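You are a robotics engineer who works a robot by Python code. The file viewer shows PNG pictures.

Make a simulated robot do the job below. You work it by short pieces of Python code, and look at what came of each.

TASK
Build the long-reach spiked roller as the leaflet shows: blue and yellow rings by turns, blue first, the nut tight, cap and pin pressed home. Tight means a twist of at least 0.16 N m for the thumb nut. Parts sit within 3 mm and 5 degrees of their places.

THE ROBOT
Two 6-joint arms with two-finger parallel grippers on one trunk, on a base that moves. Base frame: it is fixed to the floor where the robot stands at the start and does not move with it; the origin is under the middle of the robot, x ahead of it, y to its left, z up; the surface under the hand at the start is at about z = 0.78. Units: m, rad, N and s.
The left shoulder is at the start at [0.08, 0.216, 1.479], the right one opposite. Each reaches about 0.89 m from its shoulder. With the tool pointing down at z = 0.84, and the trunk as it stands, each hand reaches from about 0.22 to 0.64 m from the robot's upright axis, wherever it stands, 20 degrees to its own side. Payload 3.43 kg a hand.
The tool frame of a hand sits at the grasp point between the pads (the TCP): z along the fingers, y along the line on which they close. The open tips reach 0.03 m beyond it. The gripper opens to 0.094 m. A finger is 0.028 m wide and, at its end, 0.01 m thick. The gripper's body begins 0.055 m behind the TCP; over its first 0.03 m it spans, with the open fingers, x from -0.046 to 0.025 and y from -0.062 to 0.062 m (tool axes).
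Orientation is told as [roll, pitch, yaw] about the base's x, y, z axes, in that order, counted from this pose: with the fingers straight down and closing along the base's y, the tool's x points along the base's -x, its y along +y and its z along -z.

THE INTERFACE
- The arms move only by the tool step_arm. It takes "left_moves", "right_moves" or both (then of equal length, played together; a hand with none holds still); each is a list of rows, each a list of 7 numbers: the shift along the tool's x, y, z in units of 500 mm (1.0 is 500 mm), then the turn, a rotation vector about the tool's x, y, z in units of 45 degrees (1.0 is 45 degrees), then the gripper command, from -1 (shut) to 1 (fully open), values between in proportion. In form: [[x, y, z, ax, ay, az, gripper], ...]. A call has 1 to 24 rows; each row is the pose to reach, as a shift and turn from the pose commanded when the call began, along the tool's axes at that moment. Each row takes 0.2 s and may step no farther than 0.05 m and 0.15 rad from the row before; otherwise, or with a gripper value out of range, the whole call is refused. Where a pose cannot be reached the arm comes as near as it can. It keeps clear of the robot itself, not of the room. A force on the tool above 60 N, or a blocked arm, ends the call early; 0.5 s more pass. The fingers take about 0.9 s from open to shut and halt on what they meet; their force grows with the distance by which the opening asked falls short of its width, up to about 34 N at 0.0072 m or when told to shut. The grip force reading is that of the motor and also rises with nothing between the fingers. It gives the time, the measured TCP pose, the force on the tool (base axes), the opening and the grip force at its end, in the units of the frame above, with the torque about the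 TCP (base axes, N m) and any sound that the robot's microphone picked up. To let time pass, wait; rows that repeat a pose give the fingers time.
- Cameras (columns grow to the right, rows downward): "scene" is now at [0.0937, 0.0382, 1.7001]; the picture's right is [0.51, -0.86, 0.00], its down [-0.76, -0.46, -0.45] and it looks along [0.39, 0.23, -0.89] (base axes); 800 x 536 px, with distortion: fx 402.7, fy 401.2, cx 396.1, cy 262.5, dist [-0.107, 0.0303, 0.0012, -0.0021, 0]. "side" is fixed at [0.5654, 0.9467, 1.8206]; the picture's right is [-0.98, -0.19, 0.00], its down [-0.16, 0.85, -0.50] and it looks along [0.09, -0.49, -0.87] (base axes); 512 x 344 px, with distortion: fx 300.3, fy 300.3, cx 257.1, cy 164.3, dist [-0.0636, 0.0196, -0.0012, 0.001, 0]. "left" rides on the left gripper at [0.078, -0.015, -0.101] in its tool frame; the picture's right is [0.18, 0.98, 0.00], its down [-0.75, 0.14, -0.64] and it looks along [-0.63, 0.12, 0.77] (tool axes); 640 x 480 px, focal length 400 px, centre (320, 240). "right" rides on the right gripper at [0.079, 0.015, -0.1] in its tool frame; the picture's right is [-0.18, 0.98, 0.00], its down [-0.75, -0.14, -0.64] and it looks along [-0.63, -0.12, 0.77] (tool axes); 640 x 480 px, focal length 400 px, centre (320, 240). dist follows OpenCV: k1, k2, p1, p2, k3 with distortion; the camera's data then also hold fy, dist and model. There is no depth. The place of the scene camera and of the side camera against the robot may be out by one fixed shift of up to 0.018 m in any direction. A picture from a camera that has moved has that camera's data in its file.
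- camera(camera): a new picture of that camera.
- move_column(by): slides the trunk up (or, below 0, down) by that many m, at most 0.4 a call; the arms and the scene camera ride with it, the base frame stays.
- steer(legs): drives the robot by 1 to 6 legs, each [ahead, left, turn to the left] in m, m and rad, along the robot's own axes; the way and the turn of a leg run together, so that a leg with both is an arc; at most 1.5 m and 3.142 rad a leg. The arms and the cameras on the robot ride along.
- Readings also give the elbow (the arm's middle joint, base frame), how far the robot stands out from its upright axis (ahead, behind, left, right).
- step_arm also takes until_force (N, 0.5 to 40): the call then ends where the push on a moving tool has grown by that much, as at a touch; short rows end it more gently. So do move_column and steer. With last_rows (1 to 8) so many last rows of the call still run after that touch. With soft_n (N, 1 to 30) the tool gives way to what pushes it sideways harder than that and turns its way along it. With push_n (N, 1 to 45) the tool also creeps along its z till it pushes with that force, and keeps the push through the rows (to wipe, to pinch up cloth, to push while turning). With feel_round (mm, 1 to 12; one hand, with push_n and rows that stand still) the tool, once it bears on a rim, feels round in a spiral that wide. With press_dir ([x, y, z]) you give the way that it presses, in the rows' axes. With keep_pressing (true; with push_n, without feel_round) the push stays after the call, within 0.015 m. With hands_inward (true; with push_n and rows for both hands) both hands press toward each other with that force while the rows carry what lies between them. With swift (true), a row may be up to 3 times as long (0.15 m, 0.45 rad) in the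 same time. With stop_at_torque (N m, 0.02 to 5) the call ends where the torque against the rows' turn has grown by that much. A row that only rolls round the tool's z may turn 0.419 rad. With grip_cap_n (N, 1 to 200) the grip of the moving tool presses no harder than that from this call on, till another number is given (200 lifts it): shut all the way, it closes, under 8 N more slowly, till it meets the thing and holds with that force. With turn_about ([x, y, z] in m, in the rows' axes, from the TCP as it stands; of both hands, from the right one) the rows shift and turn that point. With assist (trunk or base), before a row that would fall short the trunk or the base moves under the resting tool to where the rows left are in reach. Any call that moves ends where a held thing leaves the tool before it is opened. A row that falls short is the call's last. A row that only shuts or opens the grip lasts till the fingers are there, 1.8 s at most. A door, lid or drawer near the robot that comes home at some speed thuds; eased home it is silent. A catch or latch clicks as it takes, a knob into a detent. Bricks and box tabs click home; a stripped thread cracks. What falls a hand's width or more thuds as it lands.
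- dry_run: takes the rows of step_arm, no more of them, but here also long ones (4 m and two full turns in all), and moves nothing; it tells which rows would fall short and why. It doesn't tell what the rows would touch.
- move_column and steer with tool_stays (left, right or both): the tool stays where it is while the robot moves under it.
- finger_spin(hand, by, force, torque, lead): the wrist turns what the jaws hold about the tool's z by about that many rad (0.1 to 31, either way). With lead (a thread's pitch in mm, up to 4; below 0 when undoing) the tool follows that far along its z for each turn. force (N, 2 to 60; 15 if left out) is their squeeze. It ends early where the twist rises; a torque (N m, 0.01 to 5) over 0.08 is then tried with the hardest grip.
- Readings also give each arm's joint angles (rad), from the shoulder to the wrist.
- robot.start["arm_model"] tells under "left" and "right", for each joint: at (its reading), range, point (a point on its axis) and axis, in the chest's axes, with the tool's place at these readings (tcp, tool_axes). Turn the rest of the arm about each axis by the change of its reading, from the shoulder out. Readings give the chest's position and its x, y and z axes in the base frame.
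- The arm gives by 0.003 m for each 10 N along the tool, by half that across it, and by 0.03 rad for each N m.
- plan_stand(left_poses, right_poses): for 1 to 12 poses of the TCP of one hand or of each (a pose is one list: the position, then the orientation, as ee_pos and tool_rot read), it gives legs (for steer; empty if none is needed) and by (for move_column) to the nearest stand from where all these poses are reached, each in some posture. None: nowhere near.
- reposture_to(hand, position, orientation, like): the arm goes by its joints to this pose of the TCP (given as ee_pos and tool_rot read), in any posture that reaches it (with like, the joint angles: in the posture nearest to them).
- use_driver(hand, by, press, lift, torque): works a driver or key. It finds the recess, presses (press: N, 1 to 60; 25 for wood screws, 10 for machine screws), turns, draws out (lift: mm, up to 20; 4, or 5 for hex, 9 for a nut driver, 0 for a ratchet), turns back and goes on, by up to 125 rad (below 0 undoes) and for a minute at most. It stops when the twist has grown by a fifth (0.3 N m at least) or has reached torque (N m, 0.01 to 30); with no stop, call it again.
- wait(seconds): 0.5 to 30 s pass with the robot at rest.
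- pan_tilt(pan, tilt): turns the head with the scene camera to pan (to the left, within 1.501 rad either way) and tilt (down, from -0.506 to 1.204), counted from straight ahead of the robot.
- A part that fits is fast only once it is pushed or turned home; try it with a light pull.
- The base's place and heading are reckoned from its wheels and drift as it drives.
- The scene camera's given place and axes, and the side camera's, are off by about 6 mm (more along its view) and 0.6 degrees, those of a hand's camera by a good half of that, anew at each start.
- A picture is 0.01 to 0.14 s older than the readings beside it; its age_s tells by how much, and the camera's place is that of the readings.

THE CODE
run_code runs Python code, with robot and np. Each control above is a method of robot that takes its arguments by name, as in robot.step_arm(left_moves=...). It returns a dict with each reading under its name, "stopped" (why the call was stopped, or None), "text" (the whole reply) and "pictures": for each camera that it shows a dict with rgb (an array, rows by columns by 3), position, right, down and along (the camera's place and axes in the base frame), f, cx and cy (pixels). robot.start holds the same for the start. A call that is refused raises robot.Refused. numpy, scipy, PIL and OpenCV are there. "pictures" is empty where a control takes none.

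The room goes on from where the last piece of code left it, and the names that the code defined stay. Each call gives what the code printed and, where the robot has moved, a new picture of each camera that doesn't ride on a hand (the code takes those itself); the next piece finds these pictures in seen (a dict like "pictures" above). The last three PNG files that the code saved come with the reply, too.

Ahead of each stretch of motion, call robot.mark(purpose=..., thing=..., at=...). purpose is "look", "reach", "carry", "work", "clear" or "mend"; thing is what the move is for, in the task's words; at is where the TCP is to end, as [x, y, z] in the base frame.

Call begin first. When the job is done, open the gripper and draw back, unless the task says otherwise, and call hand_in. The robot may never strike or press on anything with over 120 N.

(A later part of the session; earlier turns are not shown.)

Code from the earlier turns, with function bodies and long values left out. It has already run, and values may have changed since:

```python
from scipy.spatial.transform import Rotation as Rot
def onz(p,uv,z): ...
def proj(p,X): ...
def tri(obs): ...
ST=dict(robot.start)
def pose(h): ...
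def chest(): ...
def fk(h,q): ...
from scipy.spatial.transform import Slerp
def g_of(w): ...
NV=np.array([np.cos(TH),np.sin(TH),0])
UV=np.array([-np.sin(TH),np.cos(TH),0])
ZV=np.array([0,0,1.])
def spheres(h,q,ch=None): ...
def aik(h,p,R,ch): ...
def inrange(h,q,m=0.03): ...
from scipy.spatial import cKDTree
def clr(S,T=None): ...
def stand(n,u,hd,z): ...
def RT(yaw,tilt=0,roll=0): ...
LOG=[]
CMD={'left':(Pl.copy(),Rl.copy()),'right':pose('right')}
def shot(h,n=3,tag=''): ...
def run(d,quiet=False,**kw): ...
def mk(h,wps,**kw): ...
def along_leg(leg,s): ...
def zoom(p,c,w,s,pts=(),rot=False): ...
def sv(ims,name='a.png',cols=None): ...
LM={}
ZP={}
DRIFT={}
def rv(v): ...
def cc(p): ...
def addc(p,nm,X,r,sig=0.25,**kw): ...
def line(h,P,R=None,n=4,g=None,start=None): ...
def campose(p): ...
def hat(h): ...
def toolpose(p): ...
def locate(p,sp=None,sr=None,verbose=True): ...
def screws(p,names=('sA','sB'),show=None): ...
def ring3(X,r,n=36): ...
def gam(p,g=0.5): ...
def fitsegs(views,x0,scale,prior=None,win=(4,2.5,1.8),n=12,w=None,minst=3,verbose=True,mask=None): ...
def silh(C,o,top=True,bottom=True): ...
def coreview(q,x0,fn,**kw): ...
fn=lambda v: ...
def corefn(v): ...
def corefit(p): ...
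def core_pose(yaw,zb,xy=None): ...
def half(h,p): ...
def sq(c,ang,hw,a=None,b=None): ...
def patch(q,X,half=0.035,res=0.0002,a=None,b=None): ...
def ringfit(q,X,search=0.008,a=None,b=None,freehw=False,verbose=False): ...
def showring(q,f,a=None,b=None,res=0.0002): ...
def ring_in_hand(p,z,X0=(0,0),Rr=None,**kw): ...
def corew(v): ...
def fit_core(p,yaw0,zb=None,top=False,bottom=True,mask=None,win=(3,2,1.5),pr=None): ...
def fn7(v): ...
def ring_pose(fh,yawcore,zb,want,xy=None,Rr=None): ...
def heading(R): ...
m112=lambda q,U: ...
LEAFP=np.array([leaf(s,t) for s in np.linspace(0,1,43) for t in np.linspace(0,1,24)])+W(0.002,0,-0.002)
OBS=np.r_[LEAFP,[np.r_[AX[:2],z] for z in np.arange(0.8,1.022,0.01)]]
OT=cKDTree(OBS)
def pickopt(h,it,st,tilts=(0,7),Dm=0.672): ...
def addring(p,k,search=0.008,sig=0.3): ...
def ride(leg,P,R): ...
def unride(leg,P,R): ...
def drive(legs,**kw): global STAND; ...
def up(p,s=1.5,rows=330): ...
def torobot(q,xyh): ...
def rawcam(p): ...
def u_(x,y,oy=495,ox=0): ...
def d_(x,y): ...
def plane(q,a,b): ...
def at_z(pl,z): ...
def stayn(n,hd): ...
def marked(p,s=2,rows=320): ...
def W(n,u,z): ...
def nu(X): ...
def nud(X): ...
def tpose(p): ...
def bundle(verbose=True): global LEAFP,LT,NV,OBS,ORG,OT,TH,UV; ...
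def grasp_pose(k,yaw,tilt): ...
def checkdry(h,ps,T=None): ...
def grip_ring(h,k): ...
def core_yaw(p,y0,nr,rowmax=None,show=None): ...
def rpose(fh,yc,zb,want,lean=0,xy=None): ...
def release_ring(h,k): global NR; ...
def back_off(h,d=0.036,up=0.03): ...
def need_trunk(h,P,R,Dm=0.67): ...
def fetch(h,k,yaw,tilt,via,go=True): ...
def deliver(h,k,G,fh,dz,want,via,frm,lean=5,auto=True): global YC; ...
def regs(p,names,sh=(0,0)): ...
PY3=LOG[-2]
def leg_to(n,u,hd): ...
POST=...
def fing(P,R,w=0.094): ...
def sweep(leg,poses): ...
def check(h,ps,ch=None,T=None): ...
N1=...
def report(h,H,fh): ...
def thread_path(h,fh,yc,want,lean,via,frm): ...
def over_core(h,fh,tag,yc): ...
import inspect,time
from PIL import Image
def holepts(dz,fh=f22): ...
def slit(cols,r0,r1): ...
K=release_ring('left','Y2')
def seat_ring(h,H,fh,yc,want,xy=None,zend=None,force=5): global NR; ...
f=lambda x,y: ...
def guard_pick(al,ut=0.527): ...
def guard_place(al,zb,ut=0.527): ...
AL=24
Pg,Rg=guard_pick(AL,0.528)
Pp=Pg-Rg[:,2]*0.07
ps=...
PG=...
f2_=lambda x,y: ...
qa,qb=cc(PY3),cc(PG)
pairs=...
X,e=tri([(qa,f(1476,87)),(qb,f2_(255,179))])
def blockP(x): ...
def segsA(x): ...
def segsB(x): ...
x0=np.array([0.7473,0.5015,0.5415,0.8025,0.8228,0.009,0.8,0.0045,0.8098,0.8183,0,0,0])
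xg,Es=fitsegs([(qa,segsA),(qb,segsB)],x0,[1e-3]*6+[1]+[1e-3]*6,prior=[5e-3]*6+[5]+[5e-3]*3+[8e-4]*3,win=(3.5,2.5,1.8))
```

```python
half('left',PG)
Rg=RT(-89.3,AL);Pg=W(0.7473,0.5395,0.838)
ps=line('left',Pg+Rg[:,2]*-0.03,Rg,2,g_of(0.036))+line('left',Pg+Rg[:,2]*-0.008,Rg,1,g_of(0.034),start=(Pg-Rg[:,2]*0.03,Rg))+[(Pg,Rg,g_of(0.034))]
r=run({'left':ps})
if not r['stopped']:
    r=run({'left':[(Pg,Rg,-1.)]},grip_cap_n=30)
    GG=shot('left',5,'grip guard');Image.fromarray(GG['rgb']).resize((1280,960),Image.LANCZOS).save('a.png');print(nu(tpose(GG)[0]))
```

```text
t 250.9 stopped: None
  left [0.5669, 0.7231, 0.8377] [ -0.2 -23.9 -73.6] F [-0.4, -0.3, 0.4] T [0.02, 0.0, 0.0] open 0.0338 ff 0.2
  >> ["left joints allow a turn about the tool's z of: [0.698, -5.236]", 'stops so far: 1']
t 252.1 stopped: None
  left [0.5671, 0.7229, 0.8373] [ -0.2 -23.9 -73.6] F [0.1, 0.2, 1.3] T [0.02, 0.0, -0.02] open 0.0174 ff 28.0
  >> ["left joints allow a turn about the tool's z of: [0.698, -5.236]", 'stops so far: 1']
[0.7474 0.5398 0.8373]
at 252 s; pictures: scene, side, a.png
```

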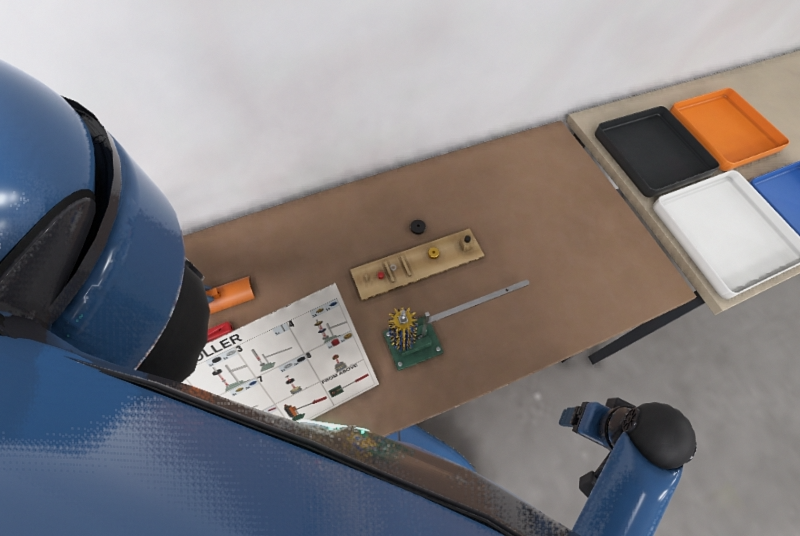

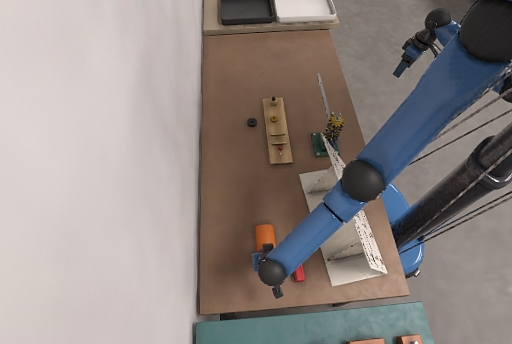

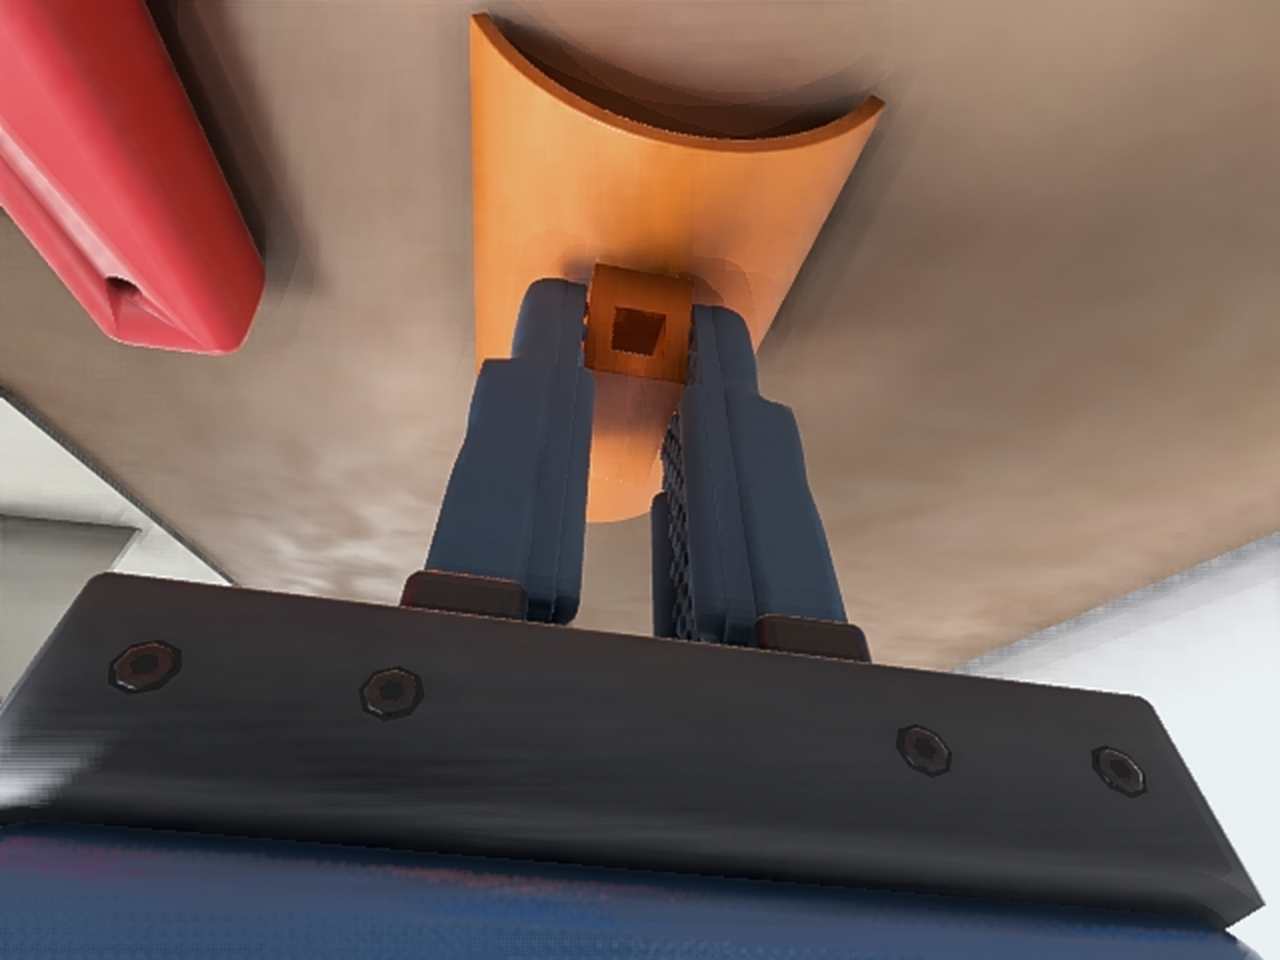

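```python
qc=cc(GG)
# guard frame: origin = middle of the socket's lower mouth; a across, b toward the top end, c away from the shell
GS0=np.array([0.040,0.0089,0.0088,-0.0131,0.0044,0.0392,0.0517,0.0025,64.,-0.0745,0.0675])  # block length, half width, c outer, c root, hole half, shell radius, axis distance, thickness, half angle, b bottom, b top
def gsegs(O,F,s,which):
    L,hw,c1,c0,hh,Ro,d,t,ha,b0,b1=s;p=lambda a,b,c:O+F@np.array([a,b,c]);S=[]
    arc=lambda r,b,th:p(r*np.sin(np.radians(th)),b,r*np.cos(np.radians(th))-d)
    if 'face' in which: S+=[(p(-hw,L,c1),p(hw,L,c1)),(p(-hw,L,c0),p(hw,L,c0)),(p(-hh,L,-hh),p(hh,L,-hh)),(p(-hh,L,hh),p(hh,L,hh)),(p(-hh,L,-hh),p(-hh,L,hh)),(p(hh,L,-hh),p(hh,L,hh))]
    if 'sides' in which: S+=[(p(-hw,L,c0),p(-hw,L,c1)),(p(hw,L,c0),p(hw,L,c1))]
    if 'top' in which: S+=[(p(-hw,0,c1),p(-hw,L,c1)),(p(hw,0,c1),p(hw,L,c1)),(p(-hw,0,c1),p(hw,0,c1))]
    if 'arc' in which: S+=[(arc(Ro,b1,a),arc(Ro,b1,a+4)) for a in np.arange(-50,56,8)]
    if 'arci' in which: S+=[(arc(Ro-t,b1,a),arc(Ro-t,b1,a+4)) for a in np.arange(-50,56,8)]
    if 'far' in which: S+=[(arc(Ro,b0,a),arc(Ro,b0,a+4)) for a in np.arange(-40,50,8)]
    if 'far2' in which: S+=[(arc(Ro,b0,a),arc(Ro,b0,a+4)) for a in np.arange(0,24,5)]
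    if 'edge' in which: S+=[(arc(Ro,b1,ha),arc(Ro,b1-0.045,ha))]
    if 'edge2' in which: S+=[(arc(Ro,b1,-ha),arc(Ro,b1-0.05,-ha))]
    if 'A' in which: S+=[(p(-hw,0,c1),p(hw,0,c1)),(p(-hw,0,c0),p(-hw,0,c1)),(p(hw,0,c0),p(hw,0,c1)),(p(-hh,0,-hh),p(hh,0,-hh)),(p(-hh,0,hh),p(hh,0,hh)),(p(0,L,c1),p(hw,L,c1)),(arc(Ro,b0,-ha),arc(Ro,b1,-ha))]+[(arc(Ro,b0,a),arc(Ro,b0,a+4)) for a in np.arange(-50,56,8)]
    return S
F0=np.stack([NV,UV,ZV],1)
def mkv(i,which):
    def fn(x):
        s=x[:11];O=W(*x[11:14]);F=rv(ZV*np.radians(x[14]))@F0
        if i==0: O=O+F0@x[15:18]
        if i==2: O=O+F0@x[18:21];F=rv(F0@np.radians(x[21:24]))@F
        return gsegs(O,F,s,which)
    return fn
x0=np.r_[GS0,0.7477,0.5022,0.815,0.7,np.zeros(9)]
sc=np.r_[[1e-3]*8,1,1e-3,1e-3,[1e-3]*3,1,[1e-3]*6,1,1,1]
pr=np.r_[[2e-3]*8,4,3e-3,3e-3,[2e-3]*3,2,[1e-3]*3,[7e-4]*3,0.4,0.4,0.6]
xg,Es=fitsegs([(qa,mkv(0,['A'])),(qb,mkv(1,['face','sides','top','arc','far','edge'])),(qc,mkv(2,['face','arc','far2','edge','edge2']))],x0,sc,prior=pr,win=(3,2.5,1.8,1.5),n=6)
sv([zoom(PG,(325,105),110,4,Es[1]),zoom(GG,(335,135),135,4,Es[2])])
```

```text
fit [ 0.04    0.0089  0.009  -0.0131  0.0045  0.0389  0.052   0.0025 59.7657 -0.0763  0.068   0.7479  0.5019  0.8146  0.7144 -0.0008 -0.0004 -0.0005 -0.0001  0.0008  0.      0.0735  0.0729  0.1079] sd [0.0003 0.0001 0.0002 0.0002 0.0001 0.0003 0.0005 0.004  0.5915 0.0004 0.0006 0.0001 0.0011 0.0009 0.0492 0.0002 0.0019 0.0014 0.0001 0.0004 0.0005 0.1128 0.1689 0.1194] med res px 0.11 n 531
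at 252 s; pictures: none, as the robot has not moved
```

```python
GS=xg[:11].copy();Ow=W(*xg[11:14])+F0@xg[18:21];Fw=rv(F0@np.radians(xg[21:24]))@rv(ZV*np.radians(xg[14]))@F0
P,R=tpose(GG);OG=R.T@(Ow-P);FG=R.T@Fw;print(OG,FG.round(4))
GPTS=np.array([[0.039*np.sin(t),b,0.039*np.cos(t)-0.052] for t in np.radians(np.linspace(-60,60,7)) for b in np.linspace(-0.0763,0.068,8)]+[[a,b,0.009] for a in(-.009,.009) for b in(0,0.04)])
def gpts(P,R): return P+(OG+GPTS@FG.T)@R.T
print(nu(CMD['right'][0]),heading(CMD['right'][1]),nu(np.array(ST['chest position'])))
leg=leg_to(0.12,-0.236,40);print(leg)
def sweepg(leg,P,R):
    T=cKDTree(np.r_[OBS,POST]);c0,C0_=along_leg(leg,0);m=[]
    for s in np.linspace(0,1,21):
        ch=along_leg(leg,s);Q=ch[1]@C0_.T;P1,R1=ch[0]+Q@(P-c0),Q@R;m.append(T.query(gpts(P1,R1))[0].min())
    print('  guard clearance',np.round(min(m),3),'at',np.argmin(m))
for park,hd,tl in [((0.25,0.10,1.13),-50,-25),((0.27,0.06,1.13),-60,-35),((0.22,0.15,1.15),-50,-25),((0.28,0.12,1.15),-70,-45)]:
    P,R=unride(leg,W(*park),RT(hd,tl));q=aik('left',P,R,chest());print(park,hd,tl,'start at',nu(P),round(heading(R)),q.round(2),inrange('left',q))
    sweep(leg,{'left':(P,R),'right':CMD['right']});sweepg(leg,P,R)
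```

```text
[-0.0247  0.0001  0.0358] [[ 0.0016  0.9134 -0.4071]
 [ 1.     -0.0026 -0.0018]
 [-0.0027 -0.4071 -0.9134]]
[ 0.1643 -0.0936  1.0156] -48.81717028320088 [0.1401 0.2846 1.505 ]
[0.042687302436782884, -0.5825569643758163, 1.6092538933507032]
(0.25, 0.1, 1.13) -50 -25 start at [0.4682 0.144  1.13  ] -142 [-0.51 -0.1   0.    2.37 -0.58 -2.4  -1.47] False
max stay n 0.289 min leg distance 0.417 clearances {'left': np.float64(0.081), 'right': np.float64(0.065)} at [ 2 20]
  left ends at [0.25 0.1  1.13] -50.0
  right ends at [ 0.4991 -0.1945  1.0156] 43.4
  guard clearance 0.012 at 1
(0.27, 0.06, 1.13) -60 -35 start at [0.4275 0.1255 1.13  ] -152 [-0.79 -0.08  0.    2.28 -0.79 -2.42 -1.51] False
max stay n 0.289 min leg distance 0.417 clearances {'left': np.float64(0.087), 'right': np.float64(0.065)} at [ 1 20]
  left ends at [0.27 0.06 1.13] -60.0
  right ends at [ 0.4991 -0.1945  1.0156] 43.4
  guard clearance 0.035 at 0
(0.22, 0.15, 1.15) -50 -25 start at [0.5193 0.172  1.15  ] -142 [-0.3  -0.1   0.    2.44 -0.62 -2.37 -1.73] False
max stay n 0.289 min leg distance 0.417 clearances {'left': np.float64(0.085), 'right': np.float64(0.065)} at [ 0 20]
  left ends at [0.22 0.15 1.15] -50.0
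  right ends at [ 0.4991 -0.1945  1.0156] 43.4
  guard clearance 0.03 at 1
(0.28, 0.12, 1.15) -70 -45 start at [0.487  0.1132 1.15  ] -162 [-0.7  -0.08  0.    2.27 -0.99 -2.22 -1.85] False
max stay n 0.289 min leg distance 0.417 clearances {'left': np.float64(0.103), 'right': np.float64(0.065)} at [ 5 20]
  left ends at [0.28 0.12 1.15] -70.0
  right ends at [ 0.4991 -0.1945  1.0156] 43.4
  guard clearance 0.007 at 5
at 252 s; pictures: none, as the robot has not moved
```

```python
PT=W(0.4696,0.0718,0)
def gpose(zb,xy=None,yaw=0.):
    F=rv(ZV*np.radians(yaw))@np.stack([NV,ZV,-UV],1);R=F@FG.T;O=np.r_[(PT if xy is None else xy)[:2],zb];return O-R@OG,R
Ppl,Rpl=gpose(1.045);print(nu(Ppl),aik('left',Ppl,Rpl,stand(0.12,-0.236,40,1.505)))
T=cKDTree(np.r_[OBS,POST]);c0,C0_=along_leg(leg,0);chs=[along_leg(leg,s) for s in np.linspace(0,1,15)]
chA=chs[-1]
RS=np.concatenate([spheres('right',aik('right',P,R,chA),chA) for P,R in [(W(0.469,0.1235,1.055),RT(72,0)),(W(0.469,0.1235,1.055),RT(20,0)),(W(0.469,0.1235,1.055),RT(130,0)),(W(0.469,0.1235,1.055),RT(180,0))]]);RTr=cKDTree(RS[:,:3])
rng=np.random.default_rng(0);best=[];c,C=chest();Pn,Rn=CMD['left'];Pn=Pn+ZV*0.08
for it in range(6000):
    q=np.array([rng.uniform(-0.5,1.2),rng.uniform(0,0.9),0,rng.uniform(0.9,2.2),rng.uniform(-1.3,0.4),rng.uniform(-1.95,-1.4),rng.uniform(-2.4,-0.6)])
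    t,R,_,_=fk('left',q);P=c+C@t;R=C@R
    if P[2]<1.08 or P[2]>1.25: continue
    P1,R1=ride(leg,P,R)
    cost=max(np.linalg.norm(P-Pn)/0.042,Rot.from_matrix(Rn.T@R).magnitude()/0.125)+max(np.linalg.norm(P1-Ppl)/0.042,Rot.from_matrix(Rpl.T@R1).magnitude()/0.125)
    if cost>30: continue
    S=np.r_[spheres('left',q),np.c_[gpts(P,R),np.zeros(len(GPTS))]];m=9
    for ch in chs:
        Q=ch[1]@C0_.T;S1=np.c_[(S[:,:3]-c0)@Q.T+ch[0],S[:,3]];m=min(m,clr(S1,T))
    mr=clr(S1,RTr)-0.045
    low=min(clr(S1-[0,0,d,0],T) for d in(0.06,0.13))
    if m>0.045 and mr>0.07 and low>0.04: best.append((cost,m,mr,low,q,P,R,P1,R1))
best.sort(key=lambda b:b[0])
for b in best[:8]: print(np.round(b[:4],3),b[4].round(2),nu(b[5]).round(3),nu(b[7]).round(3),nud(b[8][:,2]).round(2))
```

```text
[0.4697 0.0491 1.0822] [-0.9684  0.246   0.      1.4504 -1.1696 -1.8708 -1.5795]
[22.391  0.053  0.071  0.19 ] [-0.11  0.09  0.    2.18 -1.16 -1.87 -1.98] [0.691 0.16  1.227] [0.226 0.322 1.227] [-0.47  0.74 -0.48]
[22.752  0.051  0.226  0.259] [ 0.8   0.18  0.    2.18  0.08 -1.68 -1.63] [0.835 0.29  1.196] [0.09  0.461 1.196] [ 0.12  0.62 -0.78]
[23.364  0.049  0.225  0.299] [ 0.8   0.2   0.    2.1  -0.15 -1.58 -1.36] [0.864 0.333 1.191] [0.046 0.488 1.191] [-0.1   0.67 -0.74]
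[23.598  0.054  0.208  0.276] [ 0.66  0.26  0.    2.09 -0.3  -1.67 -1.43] [0.861 0.292 1.206] [0.087 0.487 1.206] [-0.16  0.64 -0.75]
[23.599  0.073  0.123  0.102] [ 0.21  0.28  0.    2.15 -0.31 -1.71 -1.69] [0.781 0.082 1.237] [0.3   0.415 1.237] [ 0.15  0.68 -0.72]
[23.619  0.064  0.131  0.05 ] [ 0.27  0.38  0.    2.04  0.12 -1.83 -1.98] [0.763 0.027 1.225] [0.355 0.399 1.225] [ 0.41  0.39 -0.83]
[23.64   0.072  0.104  0.179] [ 0.13  0.29  0.    2.07 -0.82 -1.71 -1.74] [0.796 0.135 1.247] [0.247 0.427 1.247] [-0.28  0.76 -0.58]
[23.676  0.051  0.158  0.061] [ 0.38  0.31  0.    2.01  0.2  -1.65 -2.04] [0.798 0.056 1.207] [0.325 0.433 1.207] [ 0.46  0.46 -0.76]
at 252 s; pictures: none, as the robot has not moved
```

```python
qk=np.array([0.02,0.15,0,2.1,-1.0,-1.8,-1.85]);t,R,_,_=fk('left',qk);Pk=c+C@t;Rk=C@R;print(nu(Pk),nud(Rk[:,2]))
sweep(leg,{'left':(Pk,Rk),'right':CMD['right']});sweepg(leg,Pk,Rk)
half('left',GG);P0,R0=CMD['left']
sl=Slerp([0,1],Rot.from_matrix(np.array([R0,Rk])))
ps=mk('left',[(P0+ZV*0.04+UV*0.005,R0,None),(W(0.785,0.52,0.97),sl(0.12).as_matrix(),None),(W(0.80,0.36,1.12),sl(0.55).as_matrix(),None),(Pk,Rk,None)],blend=0.03)
print([round(float(clr(spheres('left',aik('left',P,R,chest())),OT)),3) for P,R,g in ps])
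print([round(float(OT.query(gpts(P,R))[0].min()),3) for P,R,g in ps],max(max(nu(x)[0] for x in gpts(P,R)) for P,R,g in ps))
ok=checkdry('left',ps);print(ok)
if ok and min(float(clr(spheres('left',aik('left',P,R,chest())),OT)) for P,R,g in ps)>0.03:
    robot.mark(purpose='carry',thing='guard',at=Pk.tolist())
    r=run({'left':ps});GL=shot('left',4,'guard lifted');sv([GG['rgb'],GL['rgb']])
```

```text
[0.7376 0.1578 1.21  ] [ 0.7315  0.4002 -0.552 ]
max stay n 0.289 min leg distance 0.417 clearances {'left': np.float64(0.095), 'right': np.float64(0.065)} at [ 0 20]
  left ends at [0.2258 0.3687 1.21  ] -22.5
  right ends at [ 0.4991 -0.1945  1.0156] 43.4
  guard clearance 0.032 at 10
[0.046, 0.04, 0.041, 0.042, 0.041, 0.043, 0.048, 0.052, 0.056, 0.061, 0.069, 0.076, 0.082, 0.088, 0.092, 0.095]
[0.28, 0.271, 0.269, 0.265, 0.26, 0.254, 0.249, 0.246, 0.244, 0.239, 0.23, 0.222, 0.217, 0.216, 0.217, 0.219] 0.8559610343767914
rows 16 leaflet clearance 0.04 at 1 max dq 0.24 q_end [ 0.02  0.15  0.    2.1  -1.   -1.8  -1.85]
True
t 255.8 stopped: None
  left [0.6609, 0.352, 1.2098] [ 29.5  50.2 -99.3] F [0.5, 0.1, -0.1] T [-0.01, -0.01, 0.0] open 0.0174 ff 27.4
  >> ["left joints allow a turn about the tool's z of: [1.047, -4.712]", 'stops so far: 1']
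at 256 s; pictures: scene, side, a.png
```

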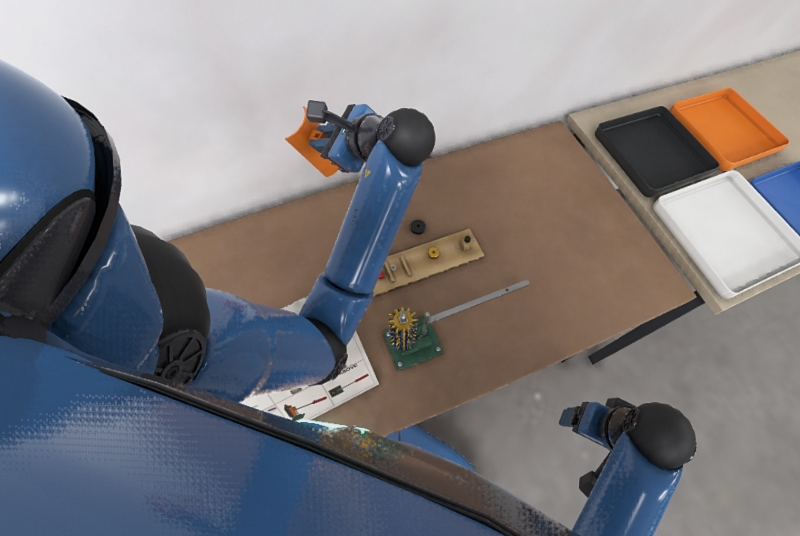

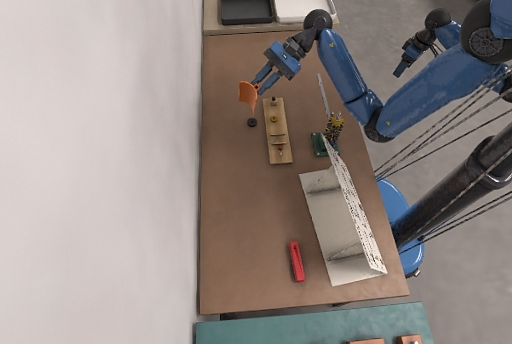

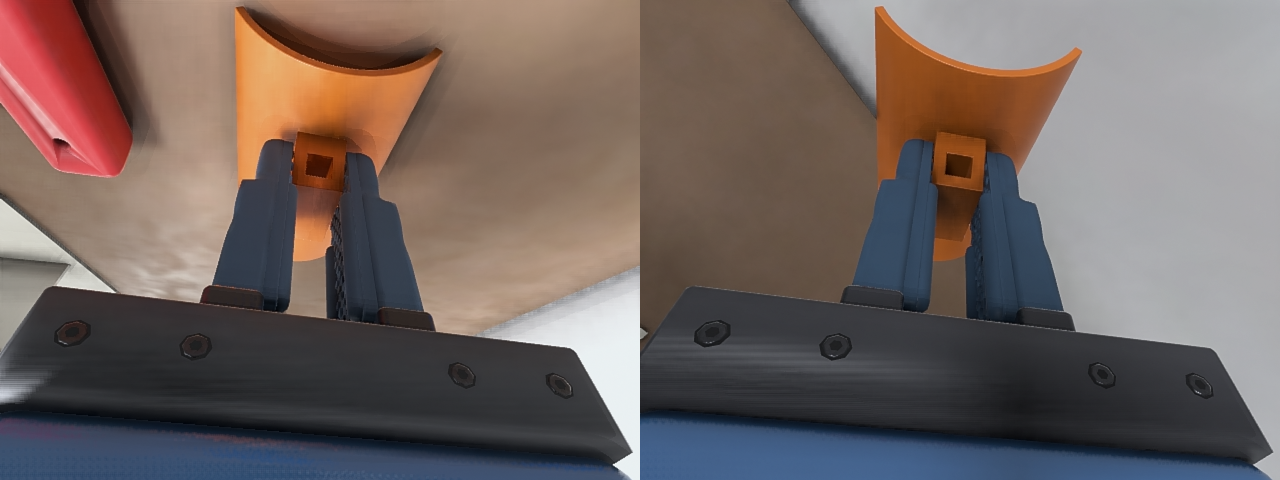

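```python
print(gpts(*pose('left'))[:,2].min(),LEAFP[:,2].max(),len(POST),nu(POST.min(0)),nu(POST.max(0)))
assert gpts(*pose('left'))[:,2].min()>1.08
leg=leg_to(0.12,-0.236,40)
robot.mark(purpose='reach',thing='black disc',at=ride(leg,*CMD['right'])[0].tolist())
r=drive([leg])
A0_=shot('right',5,'A again');Image.fromarray(A0_['rgb']).resize((1280,960),Image.LANCZOS).save('a.png')
print(DRIFT)
```

```text
1.0830167299032842 1.053 40 [ 0.4079 -0.1631  0.82  ] [0.5398 0.0516 0.96  ]
t 260.3 stopped: None
  left [0.1021, 0.4061, 1.2094] [29.6 50.1 -6. ] F [0.6, 0.4, -0.1] T [-0.02, -0.04, 0.01] open 0.0174 ff 27.4
  right [0.5274, -0.0538, 1.0162] [-0.1 -7.4 60.2] F [0.1, -0.7, -0.6] T [0.0, 0.02, 0.01] open 0.0696 ff 0.1
  >> ['stops so far: 1', 'cut short: leg 1']
[0.1797, -0.1966, 0.997] [ 0.1238 -0.2435  1.5058] [0.512, 0.404, 0.428, 0.343]
{0: array([-0.0125,  0.0059,  0.0182]), 1: array([-0.0072,  0.0032,  0.0053]), 2: array([-0.0071,  0.0026,  0.0046]), 3: array([-0.0046,  0.0006, -0.0029])}
at 260 s; pictures: scene, side, a.png
```

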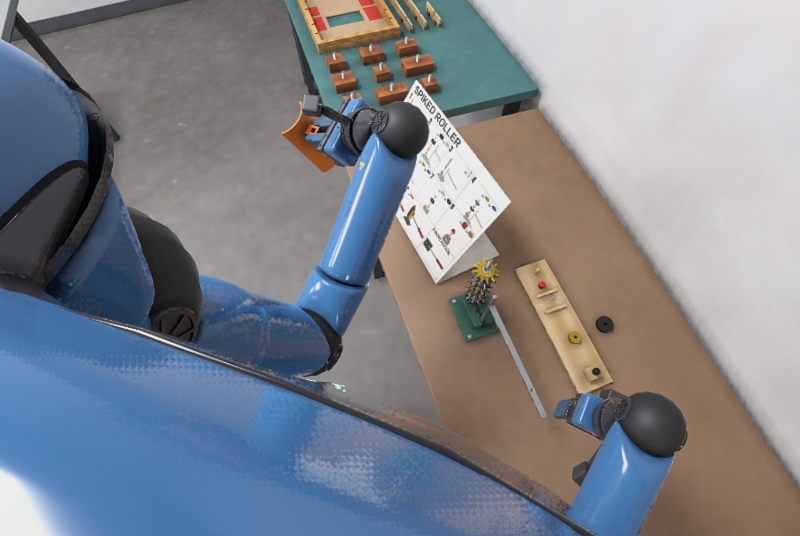

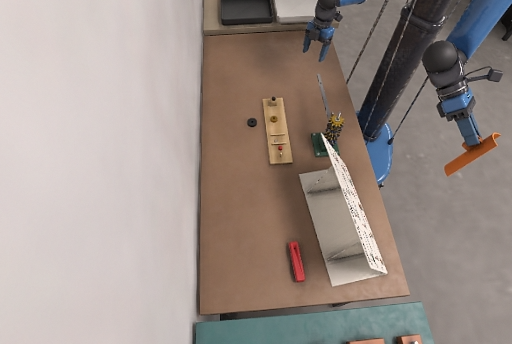

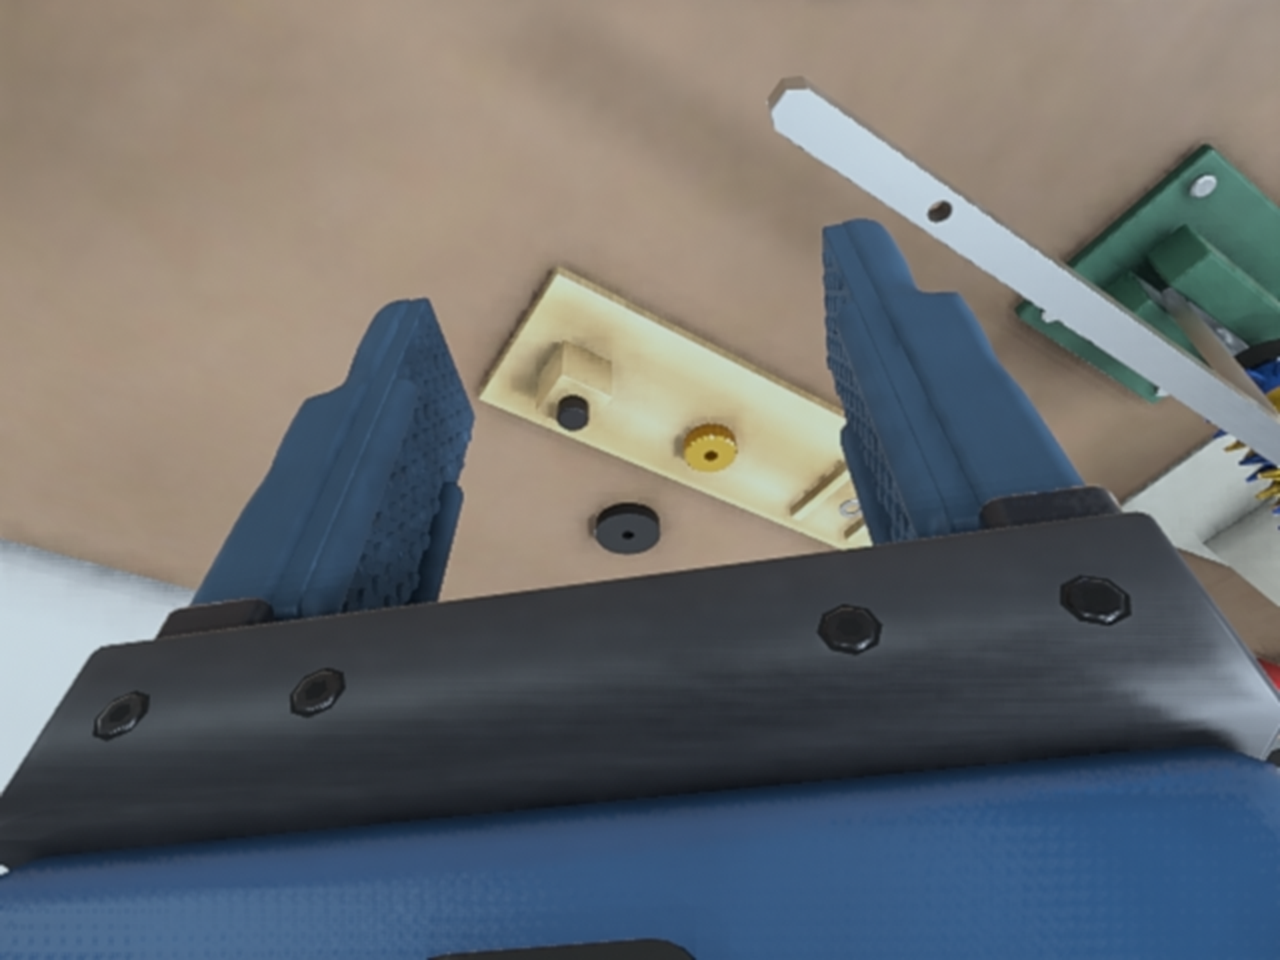

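```python
GF=FG.copy()
def gpts(P,R): return P+(OG+GPTS@GF.T)@R.T
def gpose(zb,xy=None,yaw=0.):
    F=rv(ZV*np.radians(yaw))@np.stack([NV,ZV,-UV],1);R=F@GF.T;O=np.r_[(LM['post'] if xy is None else xy)[:2],zb];return O-R@OG,R
q=cc(A0_)
for k in('nut','blk1','w1','sA','sB','sC','sD'): print(k,proj(q,LM[k]).round(1),nu(LM[k]))
print('obs nut',f2_(711,456),'blk1',f2_(628,535),'screw',f2_(1203,186))
```

```text
nut [345.8 227. ] [ 0.6684 -0.0399  0.8004]
blk1 [304.2 266.1] [ 0.7626 -0.0348  0.7899]
w1 [416.4 254.1] [0.6692 0.0714 0.7888]
sA [572.4 196.2] [0.5067 0.1443 0.791 ]
sB [646.5 145.6] [0.4306 0.1431 0.7915]
sC [516.4 157. ] [0.508  0.0492 0.7905]
sD [591.   95.4] [0.4321 0.0479 0.791 ]
obs nut [355.25 227.75] blk1 [313.75 267.25] screw [601.25  92.75]
at 260 s; pictures: none, as the robot has not moved
```

```python
regs(A0_,('nut','blk1'),sh=(9.5,1));regs(A0_,('sD',),sh=(10.2,-2.6))
t0=time.time();bundle(['tip','nut','blk1','post','w1']);print(time.time()-t0,DRIFT)
print('chest',nu(chest()[0]),'right shoulder',nu(chest()[0]+chest()[1]@[0.08,-0.216,0]))
q=cc(A0_)
print(ZP)
sv([zoom(A0_,(410,60),40,11),zoom(A0_,(470,105),25,16),zoom(A0_,(288,195),30,14),zoom(N1,(92,208),30,14)],'a.png',2)
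```

```text
BAD nut [3.64 0.02]
  BAD blk1 [3.65 0.02]
  BAD sD [4.91 0.08]
left d mm,mrad [ 1.4  2.  -0.1 -1.7  0.  -3.1] sd [0.3 0.2 0.3 0.9 1.3 1.1]
right d mm,mrad [-3.7 -0.1 -3.2 -4.1 -9.1 -3. ] sd [0.2 0.2 0.3 0.6 0.8 1. ]
drift [-10.3   5.1  14.9  -4.9   2.5   2.   -4.9   1.8   1.   -2.3  -0.2  -6.3   2.5  -0.8  -1.9] rms pts 0.32 fing 1.05 pose 0.5 lines [ 0.6  0.8 -0.2] tool [[-0.2, -0.1], [0.1, 0.7]]
{'blk1': [0.7624, -0.0349, 0.79], 'nut': [0.6682, -0.04, 0.8009], 'w1': [0.6692, 0.0714, 0.7889], 'tip': [0.4691, 0.1235, 1.0208], 'post': [0.4696, 0.0718, 0.9547]}
3.9627604484558105 {0: array([-0.0103,  0.0051,  0.0149]), 1: array([-0.0049,  0.0025,  0.002 ]), 2: array([-0.0049,  0.0018,  0.001 ]), 3: array([-0.0023, -0.0002, -0.0063]), 4: array([ 0.0025, -0.0008, -0.0019])}
chest [ 0.1229 -0.2434  1.5058] right shoulder [ 0.3261 -0.3519  1.5061]
{'w1': (0.7895, 0.002), 'w2': (0.7895, 0.002), 'blk2': (0.79, 0.002), 'Y5': (0.794, 0.0005), 'B2': (0.794, 0.0005), 'Y4': (0.794, 0.0005), 'Y3': (0.794, 0.0005), 'Y2': (0.794, 0.0005), 'sC': (0.7905, 0.001), 'Y1': (0.794, 0.0005), 'B1': (0.794, 0.0005), 'B4': (0.794, 0.0005), 'B3': (0.794, 0.0005), 'sD': (0.791, 0.001)}
at 260 s; pictures: a.png
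```

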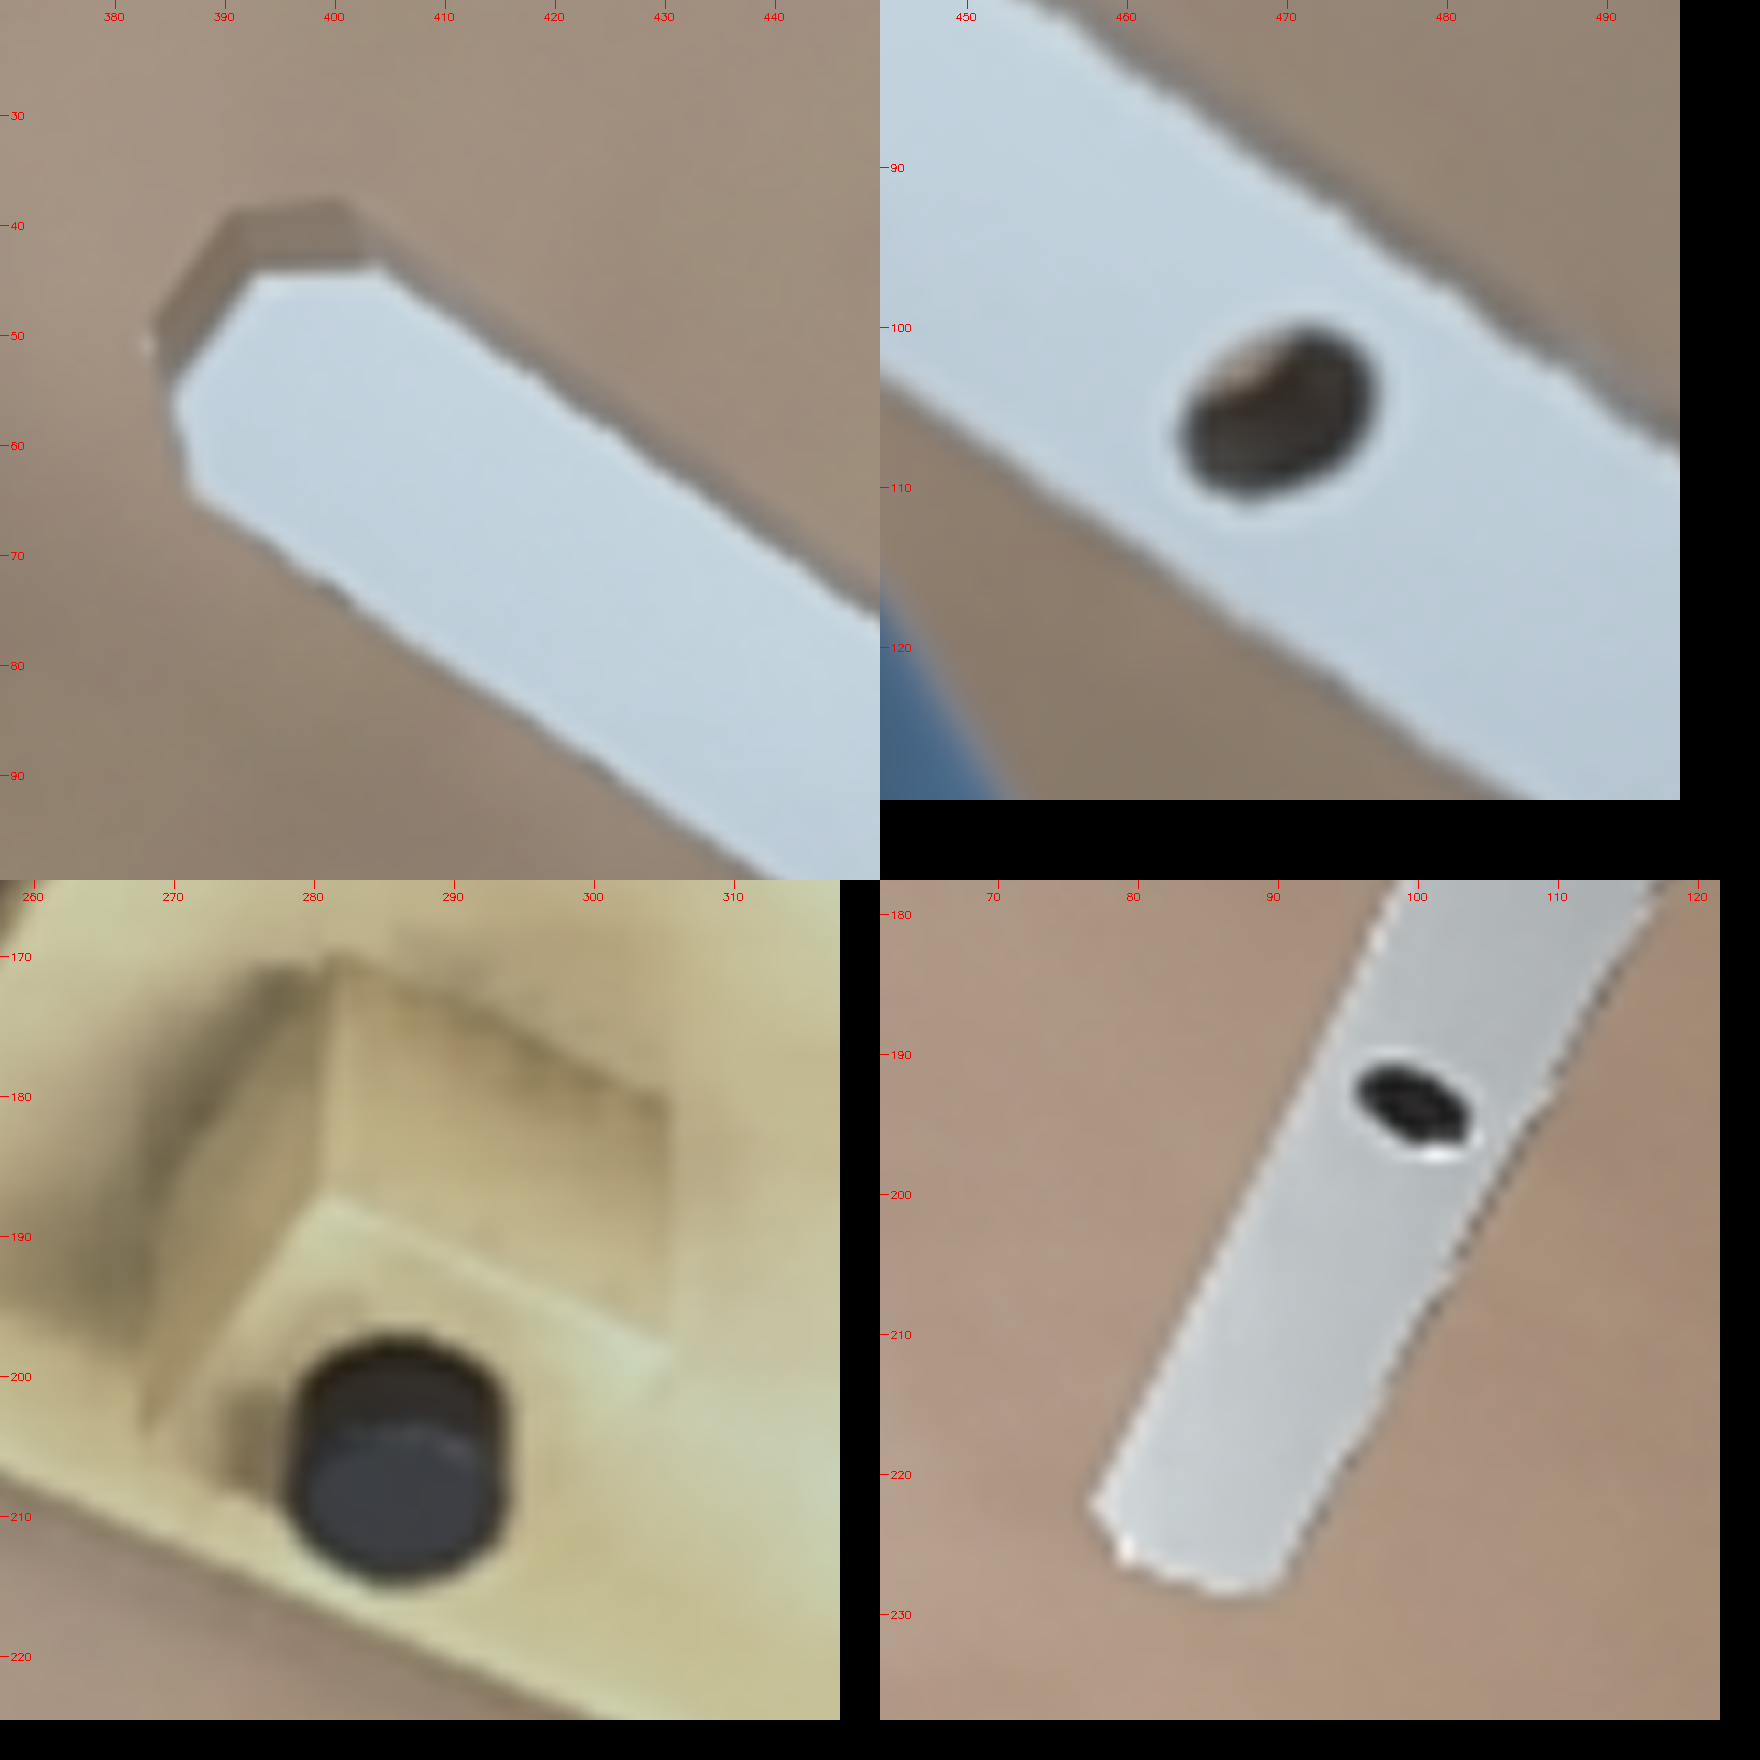

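```python
def addat(p,nm,uv,z,r,sig=0.25,**kw):
    c=addc(p,nm,onz(cc(p),np.array(uv,float),z),r,sig,**kw);print(' ',p['tag'],nm,c['uv'].round(1),round(c['r']*1e3,2),round(c['res'],2));return c
addat(A0_,'nut',(355.2,227.7),0.8004,0.0037,dr=0.002,w=(1,1,0),sign=1)
addat(A0_,'blk1',(313.7,267.2),0.79,0.0037,dr=0.002,w=(1,1,1),sign=1)
addat(A0_,'sD',(601.2,92.7),0.791,0.0047,0.35,dr=0.002,w=(1,0,0),sign=-1)
c1=addat(A0_,'bh',(469.5,105.3),0.92,0.003,dr=0.0012,w=(0,0,1),sign=1)
c2=addat(N1,'bh',(99.7,193.7),0.92,0.003,dr=0.0012,w=(0,0,1),sign=1)
LM['bh']=tri([(cc(A0_),c1['uv']),(cc(N1),c2['uv'])])[0];print(nu(LM['bh']))
bundle(['tip','nut','blk1','post','w1','bh'])
print('chest',nu(chest()[0]),'right shoulder',nu(chest()[0]+chest()[1]@[0.08,-0.216,0]))
for nm,X in dict(bh=LM['bh'],pin=W(0.66,-0.137,0.845),cap=W(0.655,0.105,0.803)).items():
    print(nm,[(i,p['tag'],*proj(cc(p),X).round().astype(int).tolist()) for i,p in enumerate(LOG) if (X-cc(p)['position'])@cc(p)['along']>0.05 and 10<proj(cc(p),X)[0]<630 and 10<proj(cc(p),X)[1]<275])
```

```text
A again nut [355.  227.5] 3.63 0.02
  A again blk1 [313.5 267.2] 3.62 0.01
  A again sD [601.3  92.8] 4.91 0.08
  A again bh [469.4 105.5] 2.99 0.03
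  L beside tip bh [ 99.6 193.7] 3.05 0.04
[ 0.4695 -0.1159  0.9154]
left d mm,mrad [ 1.3  1.9 -0.1 -1.6  0.5 -3.4] sd [0.3 0.2 0.3 0.9 1.2 1.1]
right d mm,mrad [-3.7 -0.1 -3.2 -4.  -9.3 -2.9] sd [0.2 0.2 0.3 0.6 0.8 1. ]
drift [-21.    9.7  37.8 -15.5   7.1  25.2 -15.4   6.4  24.1 -12.8   4.5  16.9  -8.    4.   21.2] rms pts 0.32 fing 1.05 pose 0.5 lines [ 0.6  0.8 -0.2] tool [[-0.2, -0.2], [0.1, 0.7]]
{'blk1': [0.7623, -0.0349, 0.7902], 'nut': [0.6682, -0.0399, 0.8006], 'w1': [0.6692, 0.0715, 0.7888], 'tip': [0.4691, 0.1236, 1.0208], 'post': [0.4696, 0.0718, 0.9546], 'bh': [0.4718, -0.1203, 0.9122]}
chest [ 0.1238 -0.242   1.5058] right shoulder [ 0.3244 -0.3552  1.5061]
bh [(57, 'L beside tip', 100, 194), (81, 'A again', 469, 105)]
pin [(0, 'start', 276, 150), (57, 'L beside tip', 279, 238), (81, 'A again', 280, 219)]
cap [(0, 'start', 493, 30), (1, 'stop1', 243, 207), (2, 'stop1b', 249, 212), (4, 'stop2', 336, 273), (7, 'stop3', 174, 35), (8, 'stop4', 98, 38), (9, 'over tip', 96, 53), (10, 'on tip', 89, 58), (11, 'released w2', 59, 79), (15, 'disc over tip', 97, 44), (16, 'disc on tip', 91, 47), (17, 'disc down', 78, 56), (18, 'disc down', 76, 57), (19, 'disc step', 72, 60), (20, 'released blk2', 43, 78), (31, 'B5 over core', 104, 121), (32, 'B5 on core', 88, 146), (33, 'B5 released', 89, 148), (34, 'M first', 371, 205), (36, 'M2', 367, 204), (38, 'Y5 over core', 61, 50), (39, 'Y5 released', 33, 71), (42, 'B2 over core', 100, 103), (43, 'B2 released', 78, 132), (46, 'Y3 over core', 63, 50), (47, 'Y3 released', 37, 73), (50, 'B3 over core', 98, 98), (51, 'B3 released', 75, 125), (57, 'L beside tip', 433, 68), (58, 'Y4 over core', 460, 172), (59, 'Y4 released', 474, 204), (62, 'B1 over core', 415, 201), (63, 'B1 released', 423, 232), (66, 'Y2 over core', 462, 177), (67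, '', 463, 178), (68, 'Y2 stuck over core', 463, 178), (69, 'Y2 down', 475, 205), (70, 'Y2 released', 476, 207), (72, 'B4 over core', 507, 146), (73, 'B4 released', 520, 164), (76, 'Y1 over core', 463, 177), (77, 'Y1 released', 466, 189), (81, 'A again', 456, 265)]
at 260 s; pictures: none, as the robot has not moved
```

```python
for i in (9,10,14,15,16,17,19): p=LOG[i];print(p['tag'],nu(tpose(p)[0]),round(heading(tpose(p)[1]),1),p['open'])
half('right',A0_)
Rd=RT(55,0);Pd=np.r_[LM['blk1'][:2],0.8125];dz=need_trunk('right',Pd,Rd);print(dz)
ps=mk('right',[(W(0.66,-0.10,0.975),RT(50,3),g_of(0.06)),(Pd-ZV*dz,Rd,g_of(0.056))],blend=0.03)
if checkdry('right',ps):
    robot.mark(purpose='reach',thing='black disc',at=Pd.tolist())
    r=run({'right':ps});D0_=shot('right',4,'pre blk1')
    c=addat(D0_,'blk1',proj(cc(D0_),LM['blk1']),0.79,0.004,dr=0.002,w=(1,1,1),sign=1);print(nu(c['X']),'tcp',nu(tpose(D0_)[0]))
    Image.fromarray(D0_['rgb']).resize((1280,960),Image.LANCZOS).save('a.png')
```

```text
over tip [0.4691 0.1187 1.0554] 90.0 0.0139
on tip [0.4682 0.1181 1.0428] 90.1 0.0139
grip blk2 [ 0.3573 -0.1329  0.8138] 90.1 0.0401
disc over tip [0.4702 0.1236 1.0599] 90.1 0.0401
disc on tip [0.4684 0.1235 1.0526] 90.1 0.0401
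disc down [0.4687 0.1231 1.0278] 90.2 0.0401
disc step [0.4688 0.1236 1.0188] 90.1 0.0401
-0.09516710997981614
rows 10 leaflet clearance 0.225 at 3 max dq 0.26 q_end [ 0.07  0.65  0.    0.62  0.   -1.27 -0.33]
t 263.1 stopped: None
  right [0.7318, 0.1768, 0.9068] [-0.2  0.2 71.3] F [0.0, -1.1, 0.0] T [0.0, 0.01, 0.03] open 0.057 ff 0.0
  >> ["right joints allow a turn about the tool's z of: [3.316, -2.618]", 'stops so far: 1']
  pre blk1 blk1 [325.1  92. ] 4.14 0.04
[ 0.7615 -0.0356  0.79  ] tcp [ 0.7615 -0.0411  0.9064]
at 263 s; pictures: scene, side, a.png
```

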